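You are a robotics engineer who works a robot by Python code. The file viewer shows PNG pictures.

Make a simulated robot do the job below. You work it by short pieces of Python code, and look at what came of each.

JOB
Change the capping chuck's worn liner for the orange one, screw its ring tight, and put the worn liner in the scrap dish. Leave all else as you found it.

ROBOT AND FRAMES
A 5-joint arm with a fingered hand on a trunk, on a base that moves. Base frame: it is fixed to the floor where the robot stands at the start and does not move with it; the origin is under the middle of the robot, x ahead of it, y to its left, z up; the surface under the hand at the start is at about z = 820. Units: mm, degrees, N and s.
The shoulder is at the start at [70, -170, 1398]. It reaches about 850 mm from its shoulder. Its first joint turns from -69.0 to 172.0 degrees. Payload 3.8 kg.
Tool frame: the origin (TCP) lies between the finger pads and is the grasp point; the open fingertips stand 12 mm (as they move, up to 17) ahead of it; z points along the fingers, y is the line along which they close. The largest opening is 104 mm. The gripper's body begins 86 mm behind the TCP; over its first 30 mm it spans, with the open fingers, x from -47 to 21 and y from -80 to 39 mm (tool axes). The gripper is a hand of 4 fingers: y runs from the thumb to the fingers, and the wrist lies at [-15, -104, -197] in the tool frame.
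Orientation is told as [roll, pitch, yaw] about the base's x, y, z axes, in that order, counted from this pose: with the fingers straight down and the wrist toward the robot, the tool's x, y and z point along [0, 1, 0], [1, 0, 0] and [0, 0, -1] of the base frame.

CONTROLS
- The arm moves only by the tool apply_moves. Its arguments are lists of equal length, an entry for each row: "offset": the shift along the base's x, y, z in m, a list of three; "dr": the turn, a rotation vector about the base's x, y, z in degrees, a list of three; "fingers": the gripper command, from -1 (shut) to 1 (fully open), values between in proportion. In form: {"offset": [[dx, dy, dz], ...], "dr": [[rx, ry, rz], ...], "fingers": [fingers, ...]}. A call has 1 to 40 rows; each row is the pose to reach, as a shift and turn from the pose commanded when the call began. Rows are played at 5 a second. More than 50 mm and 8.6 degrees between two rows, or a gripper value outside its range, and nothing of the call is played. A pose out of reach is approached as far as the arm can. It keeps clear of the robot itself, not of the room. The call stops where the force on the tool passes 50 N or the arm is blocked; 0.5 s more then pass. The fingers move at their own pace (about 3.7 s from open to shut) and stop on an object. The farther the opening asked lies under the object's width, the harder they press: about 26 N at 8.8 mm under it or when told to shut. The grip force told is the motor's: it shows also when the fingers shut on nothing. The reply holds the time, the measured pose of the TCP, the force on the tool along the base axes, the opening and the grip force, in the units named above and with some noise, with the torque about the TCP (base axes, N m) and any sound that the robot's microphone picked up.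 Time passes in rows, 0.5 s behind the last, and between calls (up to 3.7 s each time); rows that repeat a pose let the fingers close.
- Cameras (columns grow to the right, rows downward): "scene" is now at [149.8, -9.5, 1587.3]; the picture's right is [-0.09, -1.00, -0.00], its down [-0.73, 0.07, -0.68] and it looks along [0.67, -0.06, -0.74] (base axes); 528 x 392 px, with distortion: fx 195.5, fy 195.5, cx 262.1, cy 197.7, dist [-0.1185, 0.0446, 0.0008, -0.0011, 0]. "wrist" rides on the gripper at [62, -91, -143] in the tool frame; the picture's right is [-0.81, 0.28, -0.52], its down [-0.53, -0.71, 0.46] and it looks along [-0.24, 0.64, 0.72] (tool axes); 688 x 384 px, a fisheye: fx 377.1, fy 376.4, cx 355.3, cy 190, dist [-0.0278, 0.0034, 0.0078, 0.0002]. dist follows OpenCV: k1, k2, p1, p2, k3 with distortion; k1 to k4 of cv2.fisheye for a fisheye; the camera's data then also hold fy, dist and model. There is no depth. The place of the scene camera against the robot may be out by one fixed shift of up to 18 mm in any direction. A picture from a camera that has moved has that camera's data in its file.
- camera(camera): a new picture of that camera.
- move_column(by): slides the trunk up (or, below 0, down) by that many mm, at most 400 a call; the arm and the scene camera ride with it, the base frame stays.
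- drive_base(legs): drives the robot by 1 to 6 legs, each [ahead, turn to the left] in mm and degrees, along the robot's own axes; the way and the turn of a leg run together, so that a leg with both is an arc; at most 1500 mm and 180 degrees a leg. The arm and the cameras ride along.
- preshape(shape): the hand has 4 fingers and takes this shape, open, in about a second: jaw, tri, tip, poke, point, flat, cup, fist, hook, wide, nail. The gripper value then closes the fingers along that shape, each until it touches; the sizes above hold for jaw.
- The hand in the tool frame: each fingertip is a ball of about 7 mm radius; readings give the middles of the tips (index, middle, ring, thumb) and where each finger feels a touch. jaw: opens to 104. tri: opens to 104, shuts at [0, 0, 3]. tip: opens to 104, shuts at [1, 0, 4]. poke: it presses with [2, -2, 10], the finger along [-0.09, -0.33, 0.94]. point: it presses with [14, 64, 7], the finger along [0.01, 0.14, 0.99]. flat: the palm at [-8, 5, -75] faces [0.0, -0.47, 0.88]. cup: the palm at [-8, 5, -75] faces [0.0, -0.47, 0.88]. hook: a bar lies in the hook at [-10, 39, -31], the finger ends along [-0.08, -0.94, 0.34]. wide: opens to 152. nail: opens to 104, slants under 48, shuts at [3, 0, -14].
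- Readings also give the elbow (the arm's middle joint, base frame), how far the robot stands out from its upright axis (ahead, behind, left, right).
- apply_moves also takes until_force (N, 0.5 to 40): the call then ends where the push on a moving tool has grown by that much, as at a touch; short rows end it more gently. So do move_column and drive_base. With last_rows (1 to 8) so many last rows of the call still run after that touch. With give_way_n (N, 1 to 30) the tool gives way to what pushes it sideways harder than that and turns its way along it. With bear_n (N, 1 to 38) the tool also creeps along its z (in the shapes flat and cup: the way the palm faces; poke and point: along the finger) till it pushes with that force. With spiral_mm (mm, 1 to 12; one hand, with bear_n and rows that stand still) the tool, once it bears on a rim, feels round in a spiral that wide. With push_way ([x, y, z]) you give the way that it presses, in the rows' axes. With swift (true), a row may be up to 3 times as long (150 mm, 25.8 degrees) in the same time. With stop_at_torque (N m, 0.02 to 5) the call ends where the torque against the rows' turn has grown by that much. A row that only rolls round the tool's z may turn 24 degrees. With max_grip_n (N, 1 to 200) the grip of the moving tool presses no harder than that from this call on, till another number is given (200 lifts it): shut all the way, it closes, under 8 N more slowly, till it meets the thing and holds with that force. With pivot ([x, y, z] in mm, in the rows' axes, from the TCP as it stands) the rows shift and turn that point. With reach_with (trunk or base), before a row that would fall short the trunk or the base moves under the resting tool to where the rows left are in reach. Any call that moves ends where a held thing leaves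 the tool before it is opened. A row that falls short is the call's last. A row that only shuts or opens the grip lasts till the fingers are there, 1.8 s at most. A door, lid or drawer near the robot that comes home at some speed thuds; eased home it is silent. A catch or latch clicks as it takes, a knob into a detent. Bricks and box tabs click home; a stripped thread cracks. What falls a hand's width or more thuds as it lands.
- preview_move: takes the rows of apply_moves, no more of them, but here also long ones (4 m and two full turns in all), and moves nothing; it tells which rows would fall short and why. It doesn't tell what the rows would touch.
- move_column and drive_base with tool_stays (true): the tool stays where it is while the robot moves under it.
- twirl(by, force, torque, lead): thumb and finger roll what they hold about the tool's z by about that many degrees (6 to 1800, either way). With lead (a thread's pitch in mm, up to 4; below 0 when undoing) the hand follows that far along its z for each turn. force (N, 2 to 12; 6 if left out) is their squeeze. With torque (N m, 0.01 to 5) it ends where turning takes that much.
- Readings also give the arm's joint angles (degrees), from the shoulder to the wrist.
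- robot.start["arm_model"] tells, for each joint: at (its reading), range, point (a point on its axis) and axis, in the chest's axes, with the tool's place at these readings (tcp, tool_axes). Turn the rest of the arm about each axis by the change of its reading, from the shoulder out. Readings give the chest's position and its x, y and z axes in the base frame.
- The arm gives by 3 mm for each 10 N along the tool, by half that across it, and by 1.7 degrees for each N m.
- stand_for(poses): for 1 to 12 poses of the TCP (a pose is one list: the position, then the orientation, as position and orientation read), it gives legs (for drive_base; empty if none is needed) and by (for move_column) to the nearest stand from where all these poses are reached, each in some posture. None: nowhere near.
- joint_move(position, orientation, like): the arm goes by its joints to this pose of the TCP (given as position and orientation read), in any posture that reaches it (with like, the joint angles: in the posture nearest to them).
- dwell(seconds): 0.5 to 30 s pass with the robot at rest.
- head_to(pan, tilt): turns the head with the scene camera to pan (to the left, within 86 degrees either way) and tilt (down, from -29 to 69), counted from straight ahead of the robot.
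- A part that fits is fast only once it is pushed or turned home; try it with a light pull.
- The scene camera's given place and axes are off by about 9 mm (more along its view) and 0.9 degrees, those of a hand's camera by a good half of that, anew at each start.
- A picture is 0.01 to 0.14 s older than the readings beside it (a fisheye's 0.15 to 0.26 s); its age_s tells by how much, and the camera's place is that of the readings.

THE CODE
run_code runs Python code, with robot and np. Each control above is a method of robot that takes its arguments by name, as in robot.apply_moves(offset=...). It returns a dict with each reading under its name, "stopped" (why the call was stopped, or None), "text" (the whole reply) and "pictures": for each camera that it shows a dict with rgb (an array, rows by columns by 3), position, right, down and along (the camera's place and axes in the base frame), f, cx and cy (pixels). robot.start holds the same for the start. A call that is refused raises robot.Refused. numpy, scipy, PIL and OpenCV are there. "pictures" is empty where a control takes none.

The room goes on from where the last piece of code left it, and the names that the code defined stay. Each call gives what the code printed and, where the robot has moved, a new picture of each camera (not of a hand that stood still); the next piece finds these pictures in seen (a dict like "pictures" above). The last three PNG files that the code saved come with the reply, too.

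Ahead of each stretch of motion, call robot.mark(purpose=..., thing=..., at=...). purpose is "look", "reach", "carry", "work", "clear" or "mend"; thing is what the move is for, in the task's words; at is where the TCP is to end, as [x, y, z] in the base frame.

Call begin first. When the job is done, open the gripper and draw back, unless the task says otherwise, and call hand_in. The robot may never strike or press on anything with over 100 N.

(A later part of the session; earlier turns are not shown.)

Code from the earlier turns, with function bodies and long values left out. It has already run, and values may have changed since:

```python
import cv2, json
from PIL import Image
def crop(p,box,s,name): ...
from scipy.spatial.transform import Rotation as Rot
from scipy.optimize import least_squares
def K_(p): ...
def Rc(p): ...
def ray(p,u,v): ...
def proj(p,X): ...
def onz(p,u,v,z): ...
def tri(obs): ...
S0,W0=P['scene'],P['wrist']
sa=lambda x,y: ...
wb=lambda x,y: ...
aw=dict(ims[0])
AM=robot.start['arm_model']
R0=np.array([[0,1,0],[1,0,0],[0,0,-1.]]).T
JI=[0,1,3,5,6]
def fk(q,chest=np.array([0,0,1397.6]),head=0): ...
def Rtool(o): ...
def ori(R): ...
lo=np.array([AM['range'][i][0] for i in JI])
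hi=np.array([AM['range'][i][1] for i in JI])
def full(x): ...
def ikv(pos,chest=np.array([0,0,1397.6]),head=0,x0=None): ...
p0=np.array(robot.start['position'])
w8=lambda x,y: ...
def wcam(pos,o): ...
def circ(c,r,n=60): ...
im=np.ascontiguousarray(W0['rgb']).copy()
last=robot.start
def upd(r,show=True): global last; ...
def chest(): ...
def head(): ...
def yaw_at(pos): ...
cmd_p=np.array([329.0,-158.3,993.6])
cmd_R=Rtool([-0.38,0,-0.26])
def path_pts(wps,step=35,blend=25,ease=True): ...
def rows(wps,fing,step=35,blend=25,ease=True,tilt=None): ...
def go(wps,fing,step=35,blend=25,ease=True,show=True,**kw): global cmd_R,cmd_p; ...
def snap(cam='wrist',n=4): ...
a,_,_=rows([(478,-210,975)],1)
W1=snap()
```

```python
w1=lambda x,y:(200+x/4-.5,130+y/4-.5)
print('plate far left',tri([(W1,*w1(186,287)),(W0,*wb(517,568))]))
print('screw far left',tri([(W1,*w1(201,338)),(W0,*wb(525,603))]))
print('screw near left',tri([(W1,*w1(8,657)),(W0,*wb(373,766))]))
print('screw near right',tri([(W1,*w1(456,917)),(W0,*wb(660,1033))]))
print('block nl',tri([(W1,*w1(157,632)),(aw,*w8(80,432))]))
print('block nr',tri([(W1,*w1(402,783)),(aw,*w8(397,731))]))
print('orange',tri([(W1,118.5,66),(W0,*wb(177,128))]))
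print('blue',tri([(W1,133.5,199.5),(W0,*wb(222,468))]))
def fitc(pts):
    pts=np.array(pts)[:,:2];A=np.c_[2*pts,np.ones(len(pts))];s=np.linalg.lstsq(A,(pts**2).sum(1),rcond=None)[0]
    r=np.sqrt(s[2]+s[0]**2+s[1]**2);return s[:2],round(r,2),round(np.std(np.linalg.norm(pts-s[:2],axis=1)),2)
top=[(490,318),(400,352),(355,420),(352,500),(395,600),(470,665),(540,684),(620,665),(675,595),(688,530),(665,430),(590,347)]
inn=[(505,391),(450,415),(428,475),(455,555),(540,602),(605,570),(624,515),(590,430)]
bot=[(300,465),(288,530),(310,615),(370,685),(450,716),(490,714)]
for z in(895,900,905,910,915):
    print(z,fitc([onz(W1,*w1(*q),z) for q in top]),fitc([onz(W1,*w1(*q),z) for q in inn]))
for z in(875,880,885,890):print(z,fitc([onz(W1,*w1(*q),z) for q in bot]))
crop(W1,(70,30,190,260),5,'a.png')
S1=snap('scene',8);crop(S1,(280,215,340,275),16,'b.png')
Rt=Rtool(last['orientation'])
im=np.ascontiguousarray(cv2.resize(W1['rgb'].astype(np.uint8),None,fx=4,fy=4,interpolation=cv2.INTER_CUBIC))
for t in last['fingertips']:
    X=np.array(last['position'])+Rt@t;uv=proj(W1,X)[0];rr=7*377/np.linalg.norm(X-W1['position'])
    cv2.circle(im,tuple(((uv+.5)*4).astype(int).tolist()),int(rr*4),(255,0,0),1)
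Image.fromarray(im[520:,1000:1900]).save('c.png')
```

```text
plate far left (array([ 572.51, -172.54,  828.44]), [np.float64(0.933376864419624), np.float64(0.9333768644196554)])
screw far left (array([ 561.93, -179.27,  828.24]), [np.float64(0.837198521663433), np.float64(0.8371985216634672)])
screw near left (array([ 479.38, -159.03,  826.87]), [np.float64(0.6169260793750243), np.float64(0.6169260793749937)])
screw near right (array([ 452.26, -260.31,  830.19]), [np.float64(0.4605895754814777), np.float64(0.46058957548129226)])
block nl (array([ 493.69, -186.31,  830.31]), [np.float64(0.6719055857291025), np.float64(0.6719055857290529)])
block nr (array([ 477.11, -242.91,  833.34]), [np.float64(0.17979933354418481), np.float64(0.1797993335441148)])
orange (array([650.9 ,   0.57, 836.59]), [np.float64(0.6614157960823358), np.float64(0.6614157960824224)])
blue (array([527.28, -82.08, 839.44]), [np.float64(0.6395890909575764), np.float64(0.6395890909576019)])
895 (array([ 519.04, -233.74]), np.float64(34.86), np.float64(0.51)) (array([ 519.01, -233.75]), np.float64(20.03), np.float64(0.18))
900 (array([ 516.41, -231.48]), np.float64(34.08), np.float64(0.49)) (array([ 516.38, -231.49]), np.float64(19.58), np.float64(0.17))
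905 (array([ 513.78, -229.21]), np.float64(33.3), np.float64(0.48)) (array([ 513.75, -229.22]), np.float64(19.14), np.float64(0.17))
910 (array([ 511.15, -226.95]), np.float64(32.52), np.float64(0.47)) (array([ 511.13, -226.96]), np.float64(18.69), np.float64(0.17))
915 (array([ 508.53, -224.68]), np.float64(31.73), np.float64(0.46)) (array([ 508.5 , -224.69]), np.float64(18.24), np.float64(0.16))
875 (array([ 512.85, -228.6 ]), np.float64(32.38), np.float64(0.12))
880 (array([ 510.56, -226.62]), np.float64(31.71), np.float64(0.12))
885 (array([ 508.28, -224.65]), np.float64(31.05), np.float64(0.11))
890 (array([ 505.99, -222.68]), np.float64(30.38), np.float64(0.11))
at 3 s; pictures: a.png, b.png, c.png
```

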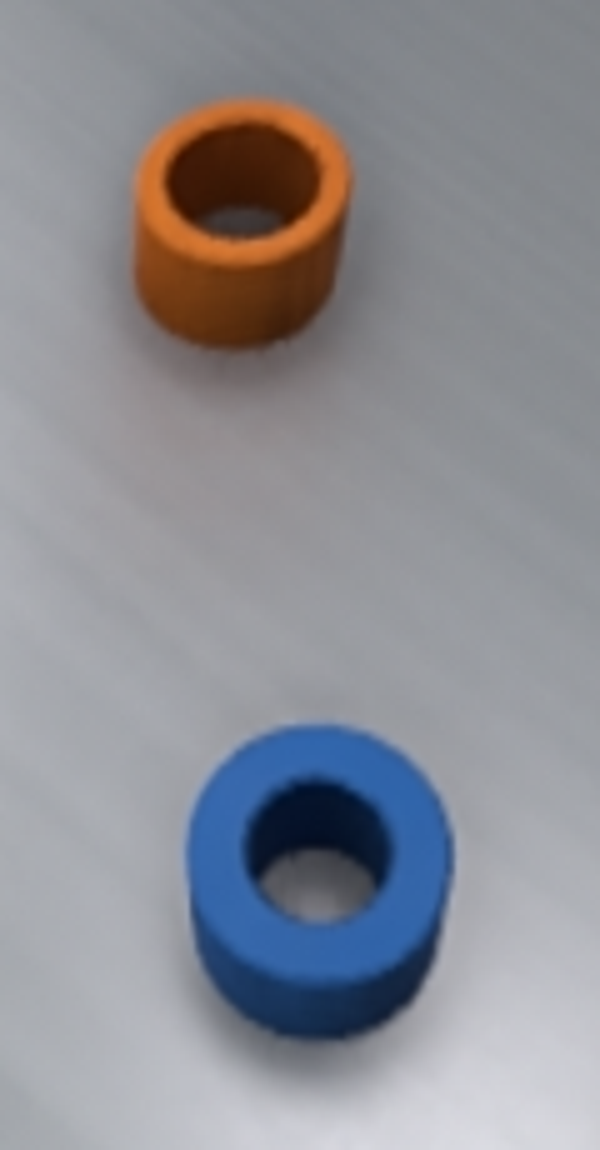

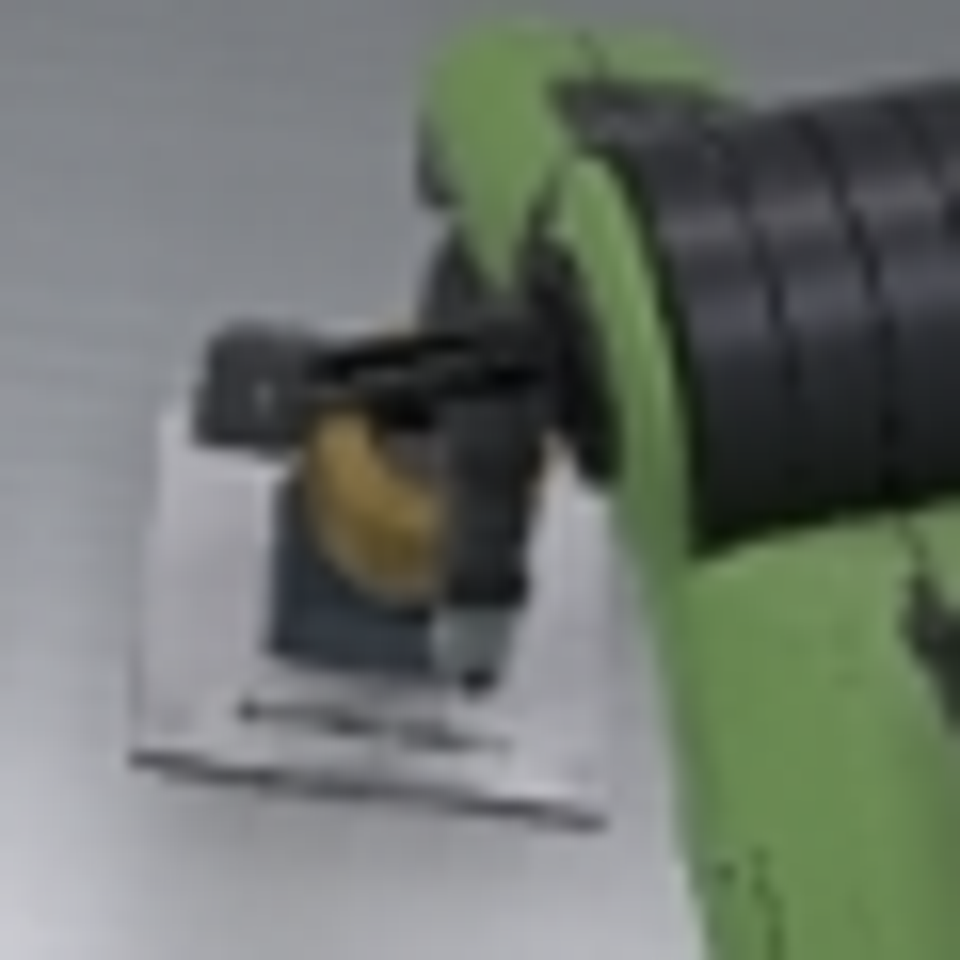

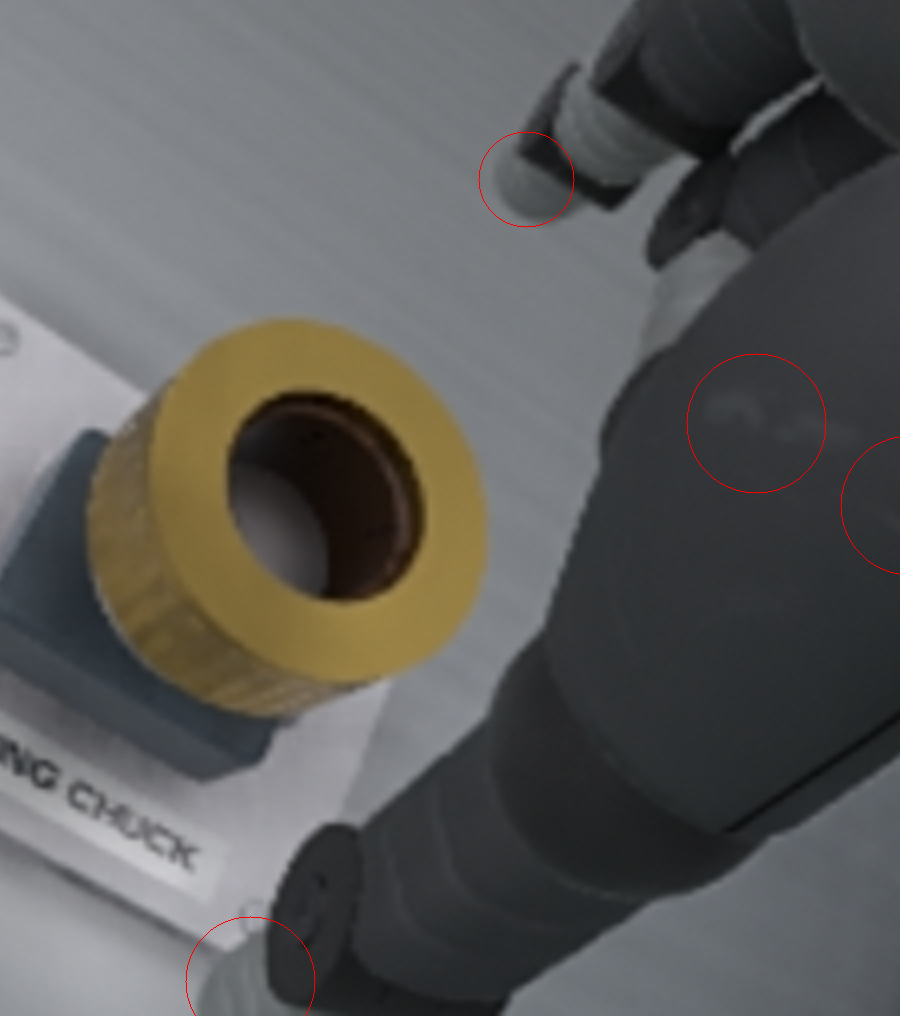

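```python
fw=lambda w: float(np.clip(w/104*2-1,-1,1))
def pose(): return np.array(last['position'],float),Rtool(last['orientation'])
robot.mark(purpose='reach',thing="chuck's ring",at=[509,-225,903])
go([(503,-222,962),(508.5,-225,938)],fw(86),step=20)
W2=snap();crop(W2,(200,130,460,384),4,'a.png');crop(W2,(50,50,190,300),4,'b.png')
def tips_overlay(W,name,box=(200,130,460,384),extra=[]):
    p,Rt=pose()
    im=np.ascontiguousarray(cv2.resize(W['rgb'].astype(np.uint8),None,fx=4,fy=4,interpolation=cv2.INTER_CUBIC))
    for t in [last['fingertips'][0],last['fingertips'][3]]:
        X=p+Rt@t;uv=proj(W,X)[0];rr=7*377/np.linalg.norm(X-W['position'])
        cv2.circle(im,tuple(((uv+.5)*4).astype(int).tolist()),int(rr*4),(255,0,0),1)
    for c,r in extra: cv2.polylines(im,[((proj(W,circ(c,r))+.5)*4).astype(np.int32)],True,(0,255,0),1)
    Image.fromarray(im[box[1]*4:box[3]*4,box[0]*4:box[2]*4]).save(name)
tips_overlay(W2,'c.png',extra=[((509,-225,914),31.7)])
```

```text
time_s: 4.2
position: [507.9, -225.4, 938.0]
orientation: [0.0, -0.1, -13.1]
wrist_force: [0.1, 0.5, -1.2]
moment: [-0.02, 0.02, 0.04]
gripper_width: 87.7
finger_force: 0.0
shape: tip
fingertips: [[0.0, 49.8, 4.2], [-10.3, -2.2, -47.2], [-25.2, -6.9, -54.8], [-0.8, -51.4, 3.0]]
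joint angles: [4.6, 9.2, 0.0, 105.4, 0.0, -74.1, 15.3]
elbow: [126.5, -224.4, 1065.1]
joints allow a turn about the tool's z of: [0.0, 0.0]
trunk travel left (down, up): [-850.0, 90.0]
robot x, y, heading: [0.2, -0.1, 0.2]
stands out: [567.0, 272.0, 309.0, 309.0]
chest position: [0.1, -0.1, 1397.6]
chest axes: [[1.0, 0.0, 0.0], [0.0, 1.0, 0.0002], [0.0, -0.0002, 1.0]]
head pan, tilt: [-5.3, 47.4]
aim [ 508.5 -225.   938. ] [  0.     0.   -13.17] stopped None
at 4 s; pictures: scene, wrist, a.png, b.png, c.png
```

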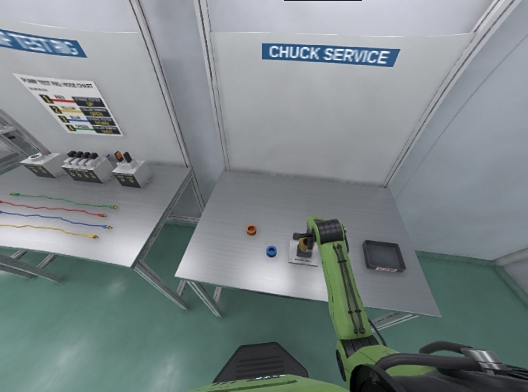

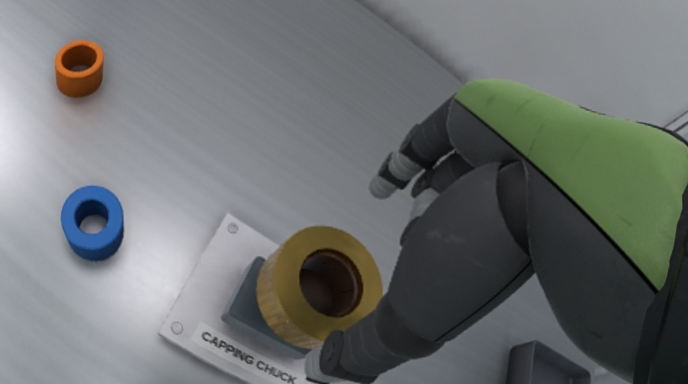

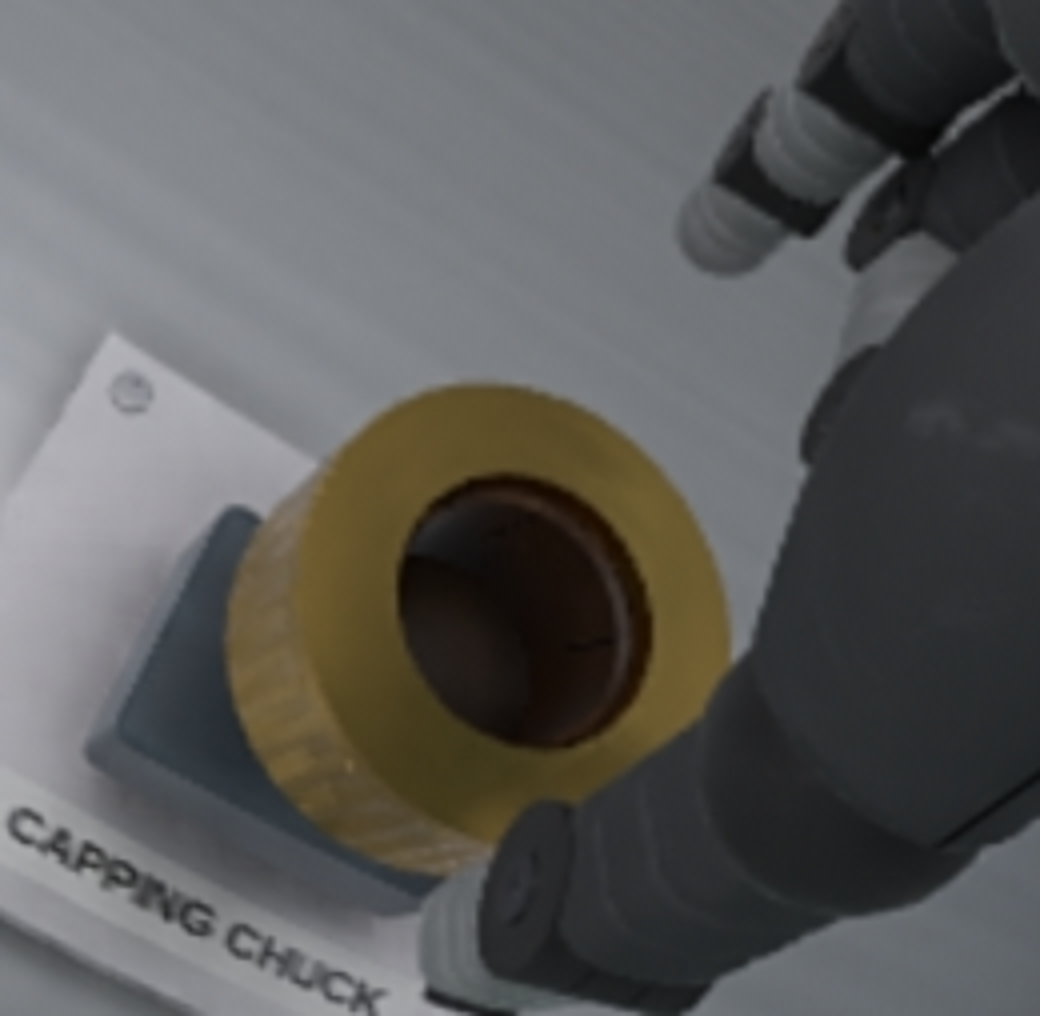

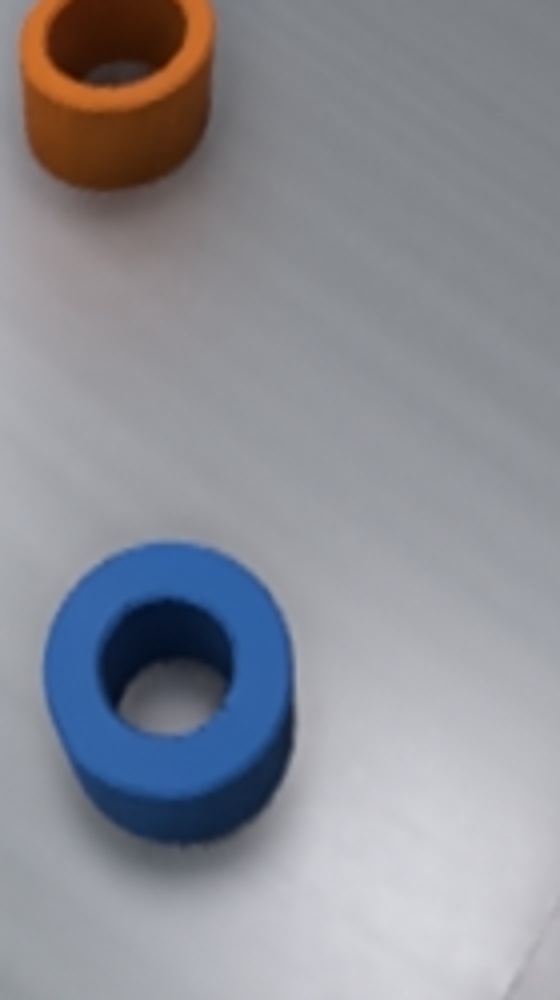

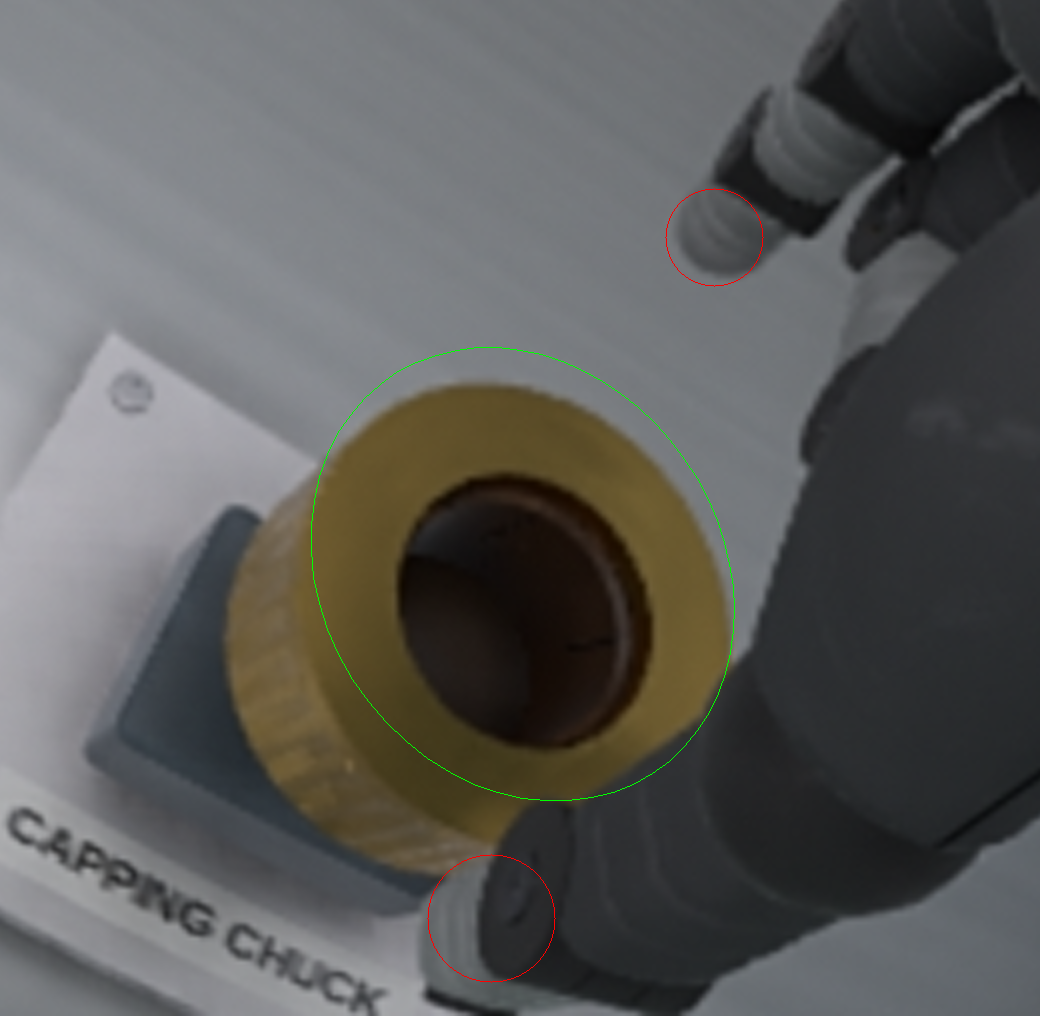

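```python
from scipy.ndimage import map_coordinates
W2b=snap(n=6)
print(W2['position'],W2b['position'],W2['along']*100,W2b['along']*100,np.abs(W2['rgb']-W2b['rgb']).mean())
top2=[(480,381),(380,415),(315,495),(296,600),(330,710),(400,790),(470,835),(730,640),(705,540),(640,450),(560,398)]
inn2=[(505,473),(440,500),(398,585),(425,675),(490,733),(550,750),(625,710),(653,630),(625,550),(570,493)]
for z in(895,900,905,910,915,920,925):
    print(z,fitc([onz(W2,*w1(*q),z) for q in top2]),fitc([onz(W2,*w1(*q),z) for q in inn2]),fitc([onz(W1,*w1(*q),z) for q in inn]))
print(tri([(W1,*w1(201,338)),(W0,*wb(525,603)),(W2,*w1(131,392))]),onz(W2,*w1(131,392),828))
print(onz(W2,177,328,828))
crop(W2b,(40,20,300,384),3.5,'a.png')
crop(W1,(180,190,400,384),5,'b.png')
```

```text
[ 432.9 -144.7 1080.9] [ 432.9 -144.7 1080.9] [ 57.34 -38.23 -72.46] [ 57.34 -38.23 -72.46] 3.7930084938226742
895 (array([ 510.94, -233.55]), np.float64(35.51), np.float64(0.2)) (array([ 510.79, -233.93]), np.float64(20.75), np.float64(0.28)) (array([ 519.01, -233.75]), np.float64(20.03), np.float64(0.18))
900 (array([ 508.84, -231.16]), np.float64(34.55), np.float64(0.2)) (array([ 508.7 , -231.53]), np.float64(20.19), np.float64(0.27)) (array([ 516.38, -231.49]), np.float64(19.58), np.float64(0.17))
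905 (array([ 506.74, -228.77]), np.float64(33.6), np.float64(0.19)) (array([ 506.6 , -229.13]), np.float64(19.63), np.float64(0.27)) (array([ 513.75, -229.22]), np.float64(19.14), np.float64(0.17))
910 (array([ 504.64, -226.38]), np.float64(32.64), np.float64(0.19)) (array([ 504.51, -226.73]), np.float64(19.07), np.float64(0.26)) (array([ 511.13, -226.96]), np.float64(18.69), np.float64(0.17))
915 (array([ 502.54, -223.99]), np.float64(31.69), np.float64(0.18)) (array([ 502.41, -224.33]), np.float64(18.51), np.float64(0.25)) (array([ 508.5 , -224.69]), np.float64(18.24), np.float64(0.16))
920 (array([ 500.44, -221.6 ]), np.float64(30.73), np.float64(0.17)) (array([ 500.32, -221.93]), np.float64(17.96), np.float64(0.24)) (array([ 505.87, -222.43]), np.float64(17.79), np.float64(0.16))
925 (array([ 498.34, -219.21]), np.float64(29.78), np.float64(0.17)) (array([ 498.22, -219.53]), np.float64(17.4), np.float64(0.24)) (array([ 503.25, -220.16]), np.float64(17.34), np.float64(0.15))
(array([ 554.59, -177.81,  835.7 ]), [np.float64(2.8151049353982818), np.float64(1.3486883705068005), np.float64(2.5663911947723803)]) [ 555.52 -179.18  828.  ]
[ 471.41 -159.29  828.  ]
at 4 s; pictures: a.png, b.png
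```

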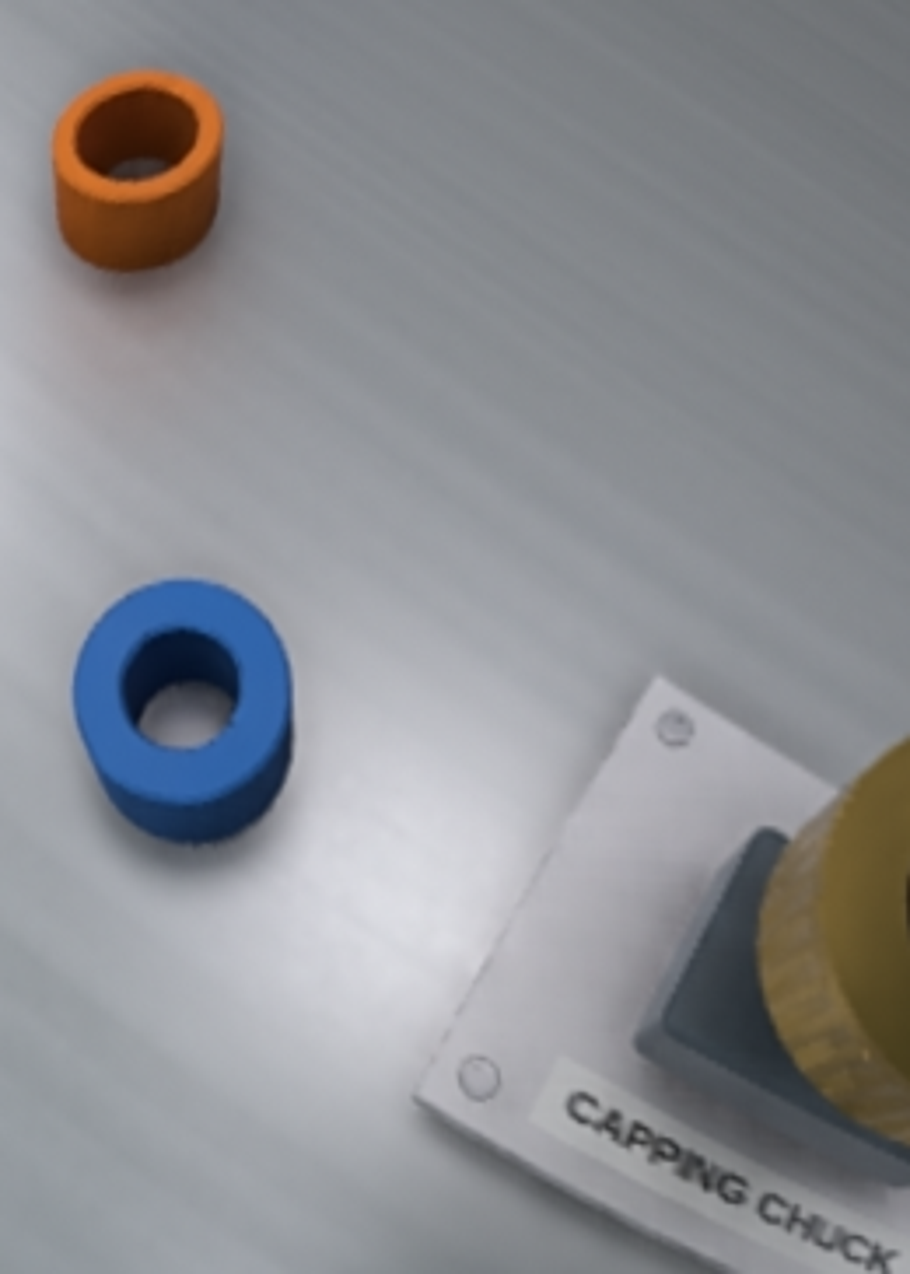

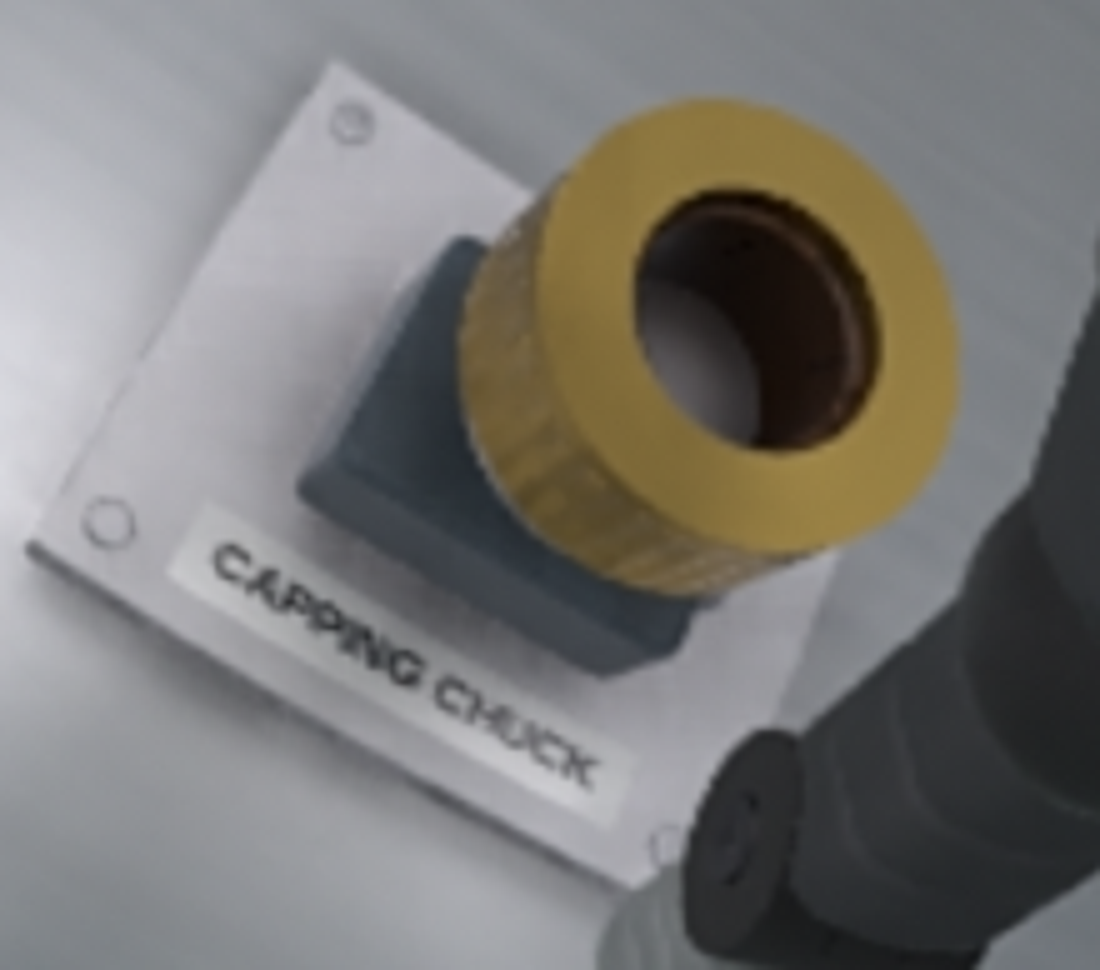

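```python
def gray(p): 
    g=p['rgb'].astype(np.float32).mean(2);return g/g.mean()
def shift(a,b,box):
    A=gray(a)[box[1]:box[3],box[0]:box[2]];B=gray(b)[box[1]:box[3],box[0]:box[2]]
    M=np.eye(2,3,dtype=np.float32);cc,M=cv2.findTransformECC(A,B,M,cv2.MOTION_TRANSLATION);return M[:,2],round(cc,3)
r=robot.camera(camera='wrist');print(r['text'],r.keys())
W2c=r['pictures']['wrist']
print(W1['age_s'],W2['age_s'],W2b['age_s'],W2c['age_s'])
for b in[(45,170,140,275),(250,215,380,330),(360,140,430,210)]:print(shift(W2,W2b,b),shift(W2,W2c,b),shift(W2,seen['wrist'],b))
print(W1['position'],W1['along']*100)
print(fk([1.8, 8.5, 0.0, 117.0, 0.0, -82.7, 14.2],head=0)[0],fk(last['joint angles'])[0],ori(fk(last['joint angles'])[1]))
print(wcam([478.9, -210.3, 975.4],[0.1, -0.1, -11.7])['position'],wcam(last['position'],last['orientation'])['position'])
```

```text
taken dict_keys(['stopped', 'text', 'taken', 'pictures'])
0.217 0.216 0.216 0.216
(array([ 0., -0.], dtype=float32), 1.0) (array([ 0., -0.], dtype=float32), 1.0) (array([ 0., -0.], dtype=float32), 1.0)
(array([0., 0.], dtype=float32), 1.0) (array([0., 0.], dtype=float32), 1.0) (array([0.01, 0.  ], dtype=float32), 1.0)
(array([-0.,  0.], dtype=float32), 1.0) (array([0.  , 0.01], dtype=float32), 1.0) (array([0.  , 0.01], dtype=float32), 1.0)
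[ 401.7 -132.6 1118.3] [ 58.18 -36.87 -72.5 ]
[ 478.07 -211.06  975.13] [ 507.89 -225.44  937.12] [ -0.04   0.04 -13.08]
[ 402.42 -131.17 1118.15] [ 433.44 -144.18 1080.64]
at 4 s; pictures: none, as the robot has not moved
```

```python
upd(robot.dwell(seconds=0.5))
W3=snap(n=6);print(W3['position'],W3['along']*100)
for b in[(45,170,140,275),(250,215,380,330),(360,140,430,210)]:print(shift(W2,W3,b))
tips_overlay(W3,'c.png',extra=[((504.6,-226.4,910),32.6)])
```

```text
time_s: 4.7
position: [508.1, -225.3, 938.1]
orientation: [0.0, -0.1, -13.1]
wrist_force: [-0.1, 0.1, 0.9]
mean force: [0.05, 0.13, 0.13]
moment: [0.02, 0.05, -0.03]
gripper_width: 87.7
finger_force: 0.1
shape: tip
fingertips: [[0.0, 49.8, 4.2], [-10.3, -2.2, -47.2], [-25.2, -6.9, -54.8], [-0.8, -51.4, 3.0]]
joint angles: [4.6, 9.2, 0.0, 105.4, 0.0, -74.1, 15.3]
elbow: [126.5, -224.4, 1065.1]
trunk travel left (down, up): [-850.0, 90.0]
robot x, y, heading: [0.2, -0.1, 0.2]
stands out: [567.0, 272.0, 309.0, 309.0]
chest position: [0.0, -0.1, 1397.6]
chest axes: [[1.0, 0.0, 0.0], [0.0, 1.0, 0.0002], [0.0, -0.0002, 1.0]]
head pan, tilt: [-5.3, 47.4]
[ 432.9 -144.7 1081. ] [ 57.38 -38.21 -72.44]
(array([-0.6 , -0.97], dtype=float32), 1.0)
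(array([ 0.06, -1.06], dtype=float32), 0.998)
(array([ 0.01, -0.05], dtype=float32), 1.0)
at 5 s; pictures: scene, wrist, c.png
```

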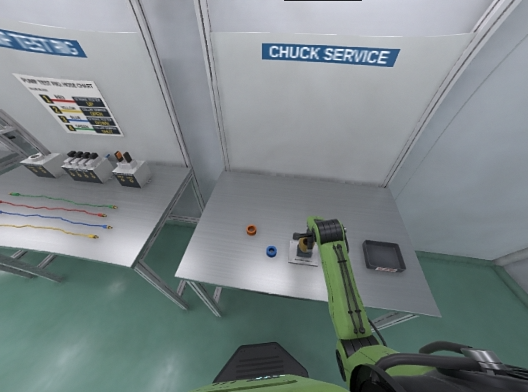

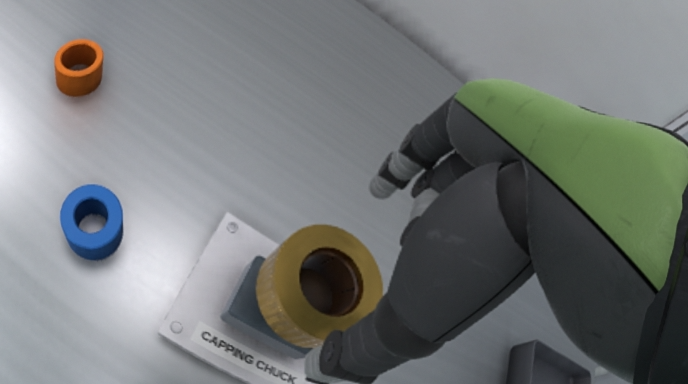

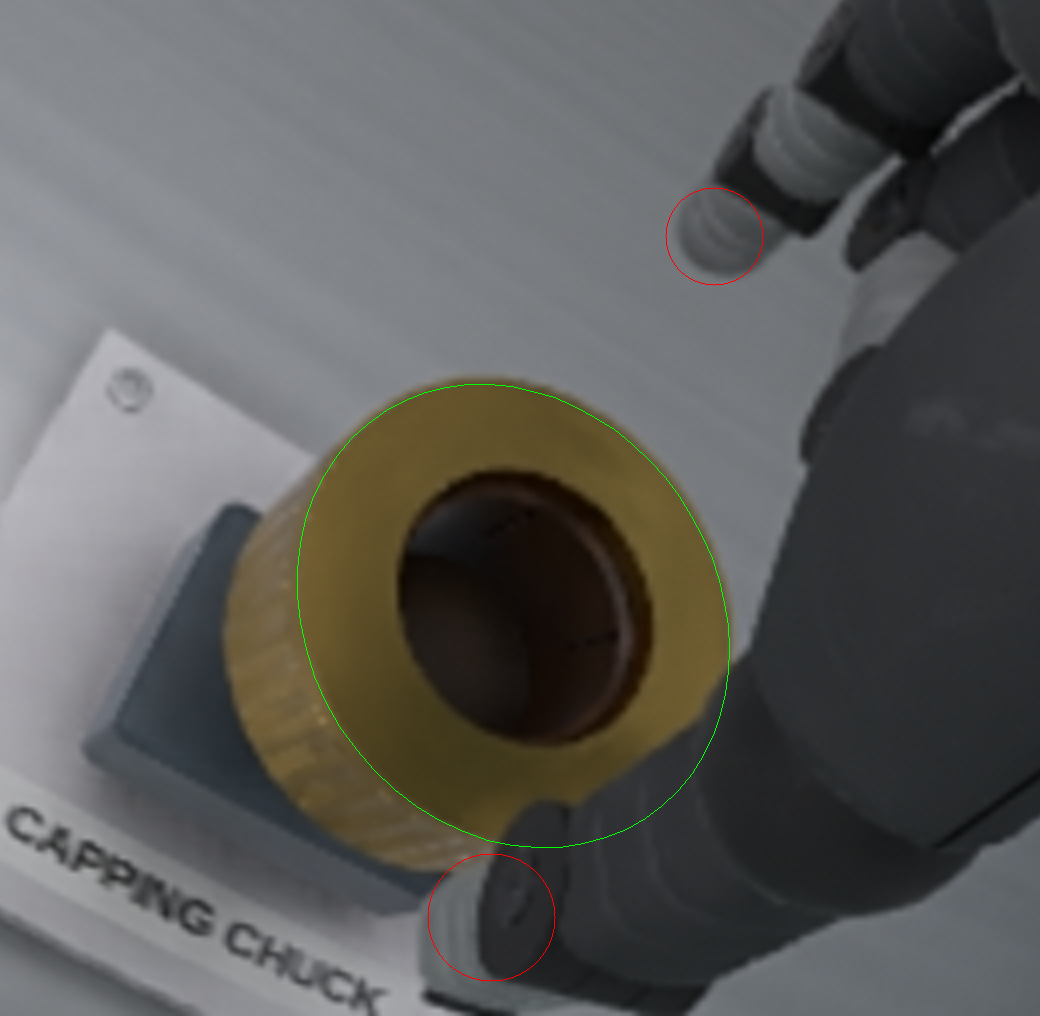

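```python
Rs=Rtool(robot.start['orientation']);Rct=Rs.T@Rc(W0);pct=np.array([62.3,-91,-142.6])
def corr(W,c,d=np.zeros(3)):
    p=dict(W);R=Rc(W);p['position']=W['position']+R@c[:3]+d;R=R@Rot.from_rotvec(np.radians(c[3:6])).as_matrix()
    p['right'],p['down'],p['along']=R.T;return p
def toolcam():
    p=dict(W0);p['position']=pct.copy();p['right'],p['down'],p['along']=Rct.T;return p
print(Rs.T@(W0['position']-p0), pose()[1].T@(W3['position']-pose()[0]))
def edge_pts(W,c,r,chan,sign,angs=None,w=4,minmag=3):
    # refine the projected circle to the strongest edge along its normal; sign: +1 if value rises outward
    I=cv2.GaussianBlur((W['rgb'].astype(np.float32)@np.array(chan,np.float32)),(0,0),0.6)
    angs=np.radians(np.arange(0,360,10) if angs is None else angs);out=[]
    for a in angs:
        e=np.array([np.cos(a),np.sin(a),0]);t=np.array([-e[1],e[0],0])
        u=proj(W,[np.array(c)+r*e,np.array(c)+(r+1)*e,np.array(c)+r*e+t*.1]);tt=u[2]-u[0];n=np.array([tt[1],-tt[0]]);n/=np.linalg.norm(n)
        if n@(u[1]-u[0])<0:n=-n
        s=np.arange(-w,w+.01,.1);q=u[0]+s[:,None]*n
        if q.min()<1 or q[:,0].max()>I.shape[1]-2 or q[:,1].max()>I.shape[0]-2: continue
        v=map_coordinates(I,[q[:,1],q[:,0]],order=3);g=np.gradient(v,.1)*sign if sign else np.abs(np.gradient(v,.1));k=g.argmax()
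        if g[k]>minmag and 0<k<len(s)-1:out.append(q[k])
    return np.array(out)
def robc(W,uv,z):
    X=np.array([onz(W,*q,z) for q in uv])[:,:2];c,r,_=fitc(X)
    s=least_squares(lambda x:np.linalg.norm(X-x[:2],axis=1)-x[2],[*c,r],loss='cauchy',f_scale=.25)
    return s.x,np.median(np.abs(s.fun)),len(uv)
def cen(W,u,v,z,r,chan,sign,**k):
    c=onz(W,u,v,z)
    for i in range(2):
        e=edge_pts(W,c,r,chan,sign,w=3,**k);x,s,n=robc(W,e,z);c=np.r_[x[:2],z];r=x[2]
    print(x,round(s,2),n);return proj(W,c)[0]
RED=[1,0,0];BLU=[0,0,1]
obs={'or':[(0,cen(W0,*wb(177,128),840,15,RED,1)),(1,cen(W1,118.5,66,840,15,RED,1)),(2,cen(W3,79,57,840,15,RED,1))],
'bl':[(0,cen(W0,*wb(222,468),840,11,BLU,1)),(1,cen(W1,133.5,199.5,840,11,[-1,0,1],1)),(2,cen(W3,91,215,840,11,[-1,0,1],1))],
'ring':[(1,cen(W1,331,254,910,18.7,[1,0,-1],1)),(2,cen(W3,331,282,910,19,[1,0,-1],1))],
's1':[(0,wb(525,603)),(1,w1(201,338)),(2,w1(129,388))],
's2':[(0,wb(373,766)),(1,w1(8,657)),(2,(40+478/3.5-.9,20+1077/3.5-1.1))],
's3':[(0,wb(660,1033)),(1,w1(456,917))],
'c1':[(0,wb(517,568)),(1,w1(186,287)),(2,w1(108,326))]}
Ws=[W0,W1,W3];names=list(obs)
tipobs=[([0.0,49.8,4.2],w1(722,230)),([0.9,58.0,1.7],(250+538/4-.5,130+177/4-.5))]
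def res(x):
    c=x[:6];d=x[6:9];C=[corr(W0,c),corr(W1,c,d),corr(W3,c)];o=[c[:2]/2.5,c[2:3]/4,c[3:]/.35,(d-[-6,2,1])/4]
    for i,n in enumerate(names):
        for k,uv in obs[n]:o.append((proj(C[k],x[9+3*i:12+3*i])[0]-uv)/.4)
    for t,uv in tipobs:o.append((proj(corr(toolcam(),c),t)[0]-uv)/1.5)
    Z={n:x[11+3*i] for i,n in enumerate(names)}
    o.append(np.array([Z['or']-Z['bl'],Z['s1']-Z['s2'],Z['s1']-Z['s3']])/.3)
    return np.concatenate(o)
x0=np.r_[np.zeros(9),np.concatenate([tri([(Ws[k],*uv) for k,uv in obs[n]])[0] for n in names])]
s=least_squares(res,x0);sd=np.sqrt(np.diag(np.linalg.inv(s.jac.T@s.jac)));print(s.cost,s.x[:9],sd[:9])
for i,n in enumerate(names):print(n,s.x[9+3*i:12+3*i],sd[9+3*i:12+3*i])
CAL=s.x[:6].copy()
```

```text
[  62.23  -90.68 -142.8 ] [  61.46  -91.26 -143.06]
[646.66  -0.16  15.77] 0.24 36
[647.94  -1.05  16.38] 0.14 36
[640.9    3.24  16.51] 0.13 36
[527.87 -81.87  11.96] 0.14 36
[526.53 -82.67  12.19] 0.09 36
[519.54 -80.11  12.29] 0.07 36
[ 510.93 -226.94   18.79] 0.12 36
[ 505.22 -226.72   19.39] 0.09 36
12.001341985932065 [-1.26  1.4  -1.39  0.04  0.24  0.33 -6.04  1.55  1.04] [0.81 0.87 3.5  0.16 0.18 0.28 0.34 0.21 0.53]
or [629.56  -5.39 854.13] [2.96 2.12 2.67]
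bl [513.89 -83.16 854.14] [2.55 1.67 2.66]
ring [ 501.19 -223.4   915.16] [2.76 2.34 4.53]
s1 [ 549.37 -176.62  839.72] [2.32 1.66 2.51]
s2 [ 469.13 -156.51  839.62] [2.34 1.53 2.51]
s3 [ 443.29 -254.75  839.82] [2.1  1.55 2.52]
c1 [ 559.22 -169.94  840.49] [2.48 1.7  2.92]
at 5 s; pictures: none, as the robot has not moved
```

```python
def hold(fing,n=1,show=True,**kw):
    return upd(robot.apply_moves(offset=[[0,0,0]]*n,dr=[[0,0,0]]*n,fingers=[float(fing)]*n,**kw),show)
def brief(r=None):
    r=r or last
    print('\n'.join(l for l in r['text'].split('\n') if not l.startswith(('elbow','trunk tr','stands','chest ax','head','robot x','shape','joints allow'))))
def tipsW():
    p,R=pose();a=p+R@last['fingertips'][0];b=p+R@last['fingertips'][3];return a,b,(a+b)/2
robot.mark(purpose='reach',thing="chuck's ring",at=[502.5,-224,904])
go([(503.5,-224,925),(503,-224,904)],fw(86),step=15,show=False);brief()
hold(-1,2,show=False,max_grip_n=4);brief();print(tipsW())
W4=corr(snap(),CAL);tips_overlay(W4,'c.png',extra=[((502,-224,914),32)])
```

```text
aim [ 503. -224.  904.] [  0.     0.   -12.15] stopped None
time_s: 5.9
position: [503.3, -223.7, 903.6]
orientation: [0.0, 0.1, -12.1]
wrist_force: [0.3, -1.0, -0.8]
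moment: [-0.05, 0.0, 0.0]
gripper_width: 87.7
finger_force: 0.0
fingertips: [[0.0, 49.8, 4.2], [-10.3, -2.2, -47.2], [-25.2, -6.9, -54.8], [-0.8, -51.4, 3.0]]
joint angles: [2.6, 8.7, 0.0, 100.9, 0.0, -67.5, 14.5]
chest position: [-0.1, -0.1, 1397.6]
time_s: 8.3
position: [503.8, -224.0, 903.6]
orientation: [0.0, 0.1, -12.1]
wrist_force: [1.0, -0.4, -0.5]
mean force: [0.53, -0.47, -0.07]
moment: [0.0, 0.04, 0.0]
gripper_width: 54.8
finger_force: 4.2
fingertips: [[-0.3, 32.6, 4.5], [-8.6, -2.9, -53.1], [-24.9, -6.0, -61.5], [-0.1, -37.7, 2.7]]
touch: [[0.6, 27.1, 4.0], -, -, [1.1, -30.8, 3.8]]
joint angles: [2.7, 8.7, 0.0, 100.8, 0.0, -67.5, 14.5]
chest position: [0.3, -0.3, 1397.6]
(array([ 535.61, -231.13,  899.04]), array([ 466.91, -216.19,  900.97]), array([ 501.26, -223.66,  900.  ]))
at 8 s; pictures: scene, wrist, c.png
```

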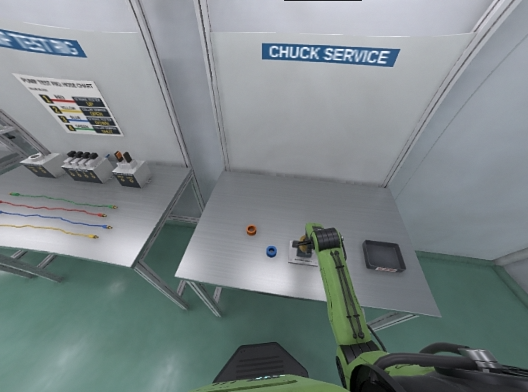

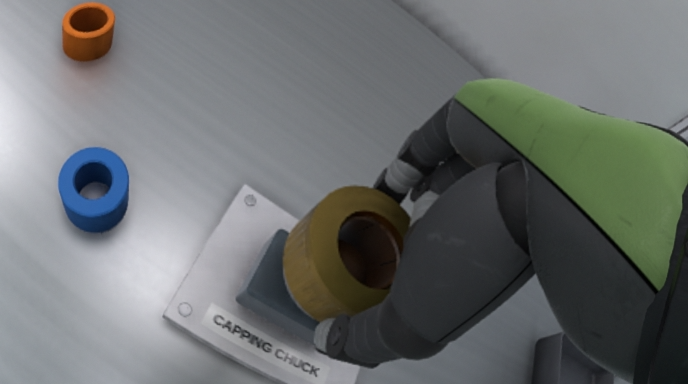

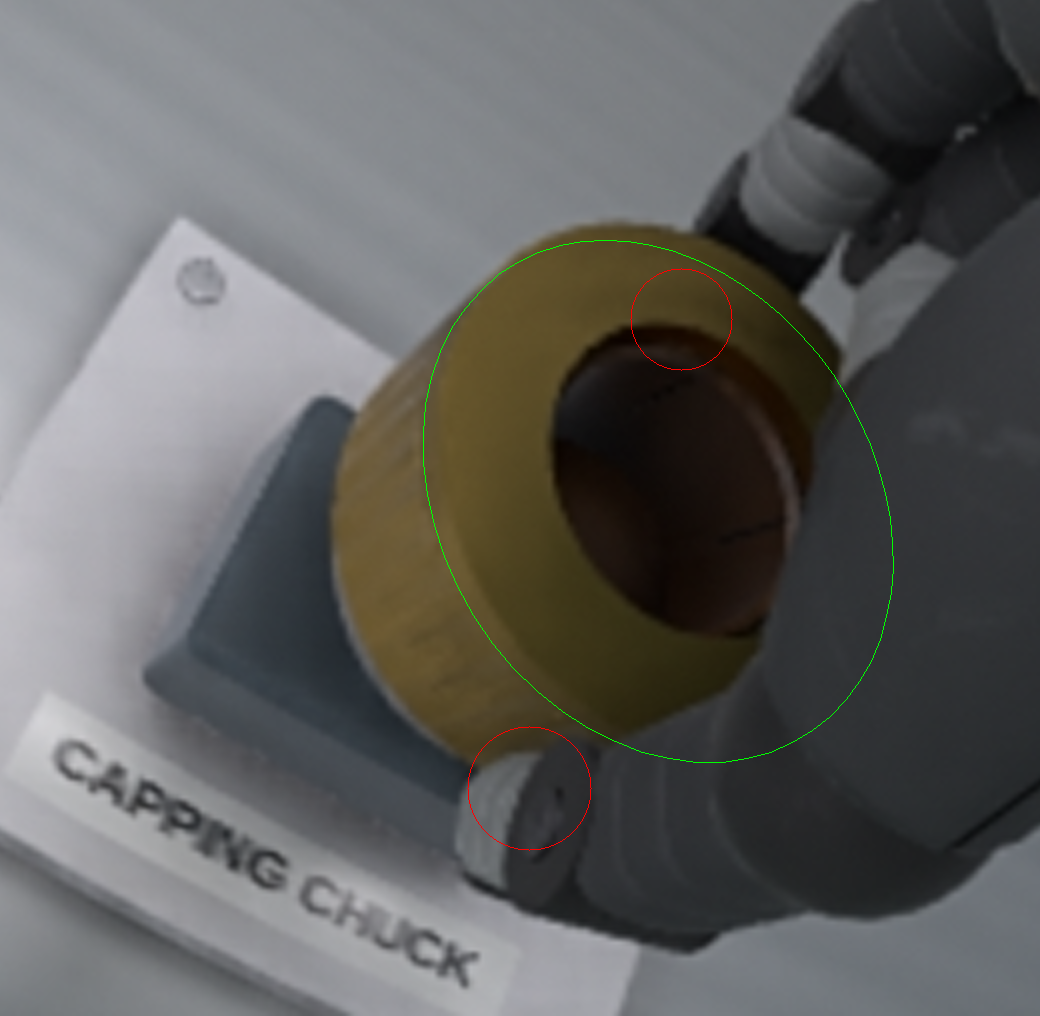

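```python
W4r=snap(n=6);pose4=pose()
obs['or'].append((3,cen(W4r,89,19,852,15,RED,1)))
obs['bl'].append((3,cen(W4r,93,181,852,11,[-1,0,1],1)))
obs['s1'].append((3,w1(201,281)));obs['c1'].append((3,w1(179,215)))
crop(W4r,(150,270,250,350),10,'a.png')
obs['s2'].append((3,(184,309)))
Ws=[W0,W1,W3,W4r]
YB=[1,0,-1]
for z in (915,920,925):
    C=corr(W4r,CAL)
    print(z,fitc([onz(C,*w1(*q),z) for q in [(650,325),(580,355),(551,440),(580,540),(650,612),(725,636),(790,410),(730,350)]]),fitc([onz(C,*w1(*q),z) for q in [(620,221),(530,243),(700,233),(800,302),(840,355),(440,470),(500,630),(590,720)]]))
    C=corr(W3,CAL);c=onz(C,*obs['ring'][1][1],z);print('   ',c,robc(C,edge_pts(W3,[505.2,-226.7,910],19.4,YB,1),z),robc(C,edge_pts(W3,[505.2,-226.7,910],32.8,YB,-1,angs=np.arange(-110,30,5)),z))
```

```text
[631.32  -4.79  15.64] 0.11 36
[515.9  -83.66  11.64] 0.06 36
915 (array([ 503.85, -225.31]), np.float64(18.87), np.float64(0.22)) (array([ 503.71, -225.15]), np.float64(32.96), np.float64(0.52))
    [ 501.32 -223.63  915.  ] (array([ 501.33, -223.63,   18.84]), np.float64(0.11267401253141962), 36) (array([ 501.64, -223.5 ,   31.78]), np.float64(0.06089171631410295), 25)
920 (array([ 500.88, -222.22]), np.float64(18.16), np.float64(0.21)) (array([ 500.75, -222.06]), np.float64(31.71), np.float64(0.5))
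    [ 499.2  -221.22  920.  ] (array([ 499.21, -221.22,   18.28]), np.float64(0.10978986802455992), 36) (array([ 499.5 , -221.09,   30.81]), np.float64(0.05936444667272056), 25)
925 (array([ 497.91, -219.12]), np.float64(17.44), np.float64(0.21)) (array([ 497.79, -218.98]), np.float64(30.46), np.float64(0.48))
    [ 497.07 -218.8   925.  ] (array([ 497.08, -218.8 ,   17.71]), np.float64(0.10636672022321214), 36) (array([ 497.37, -218.68,   29.85]), np.float64(0.05782758187465831), 25)
at 8 s; pictures: a.png
```

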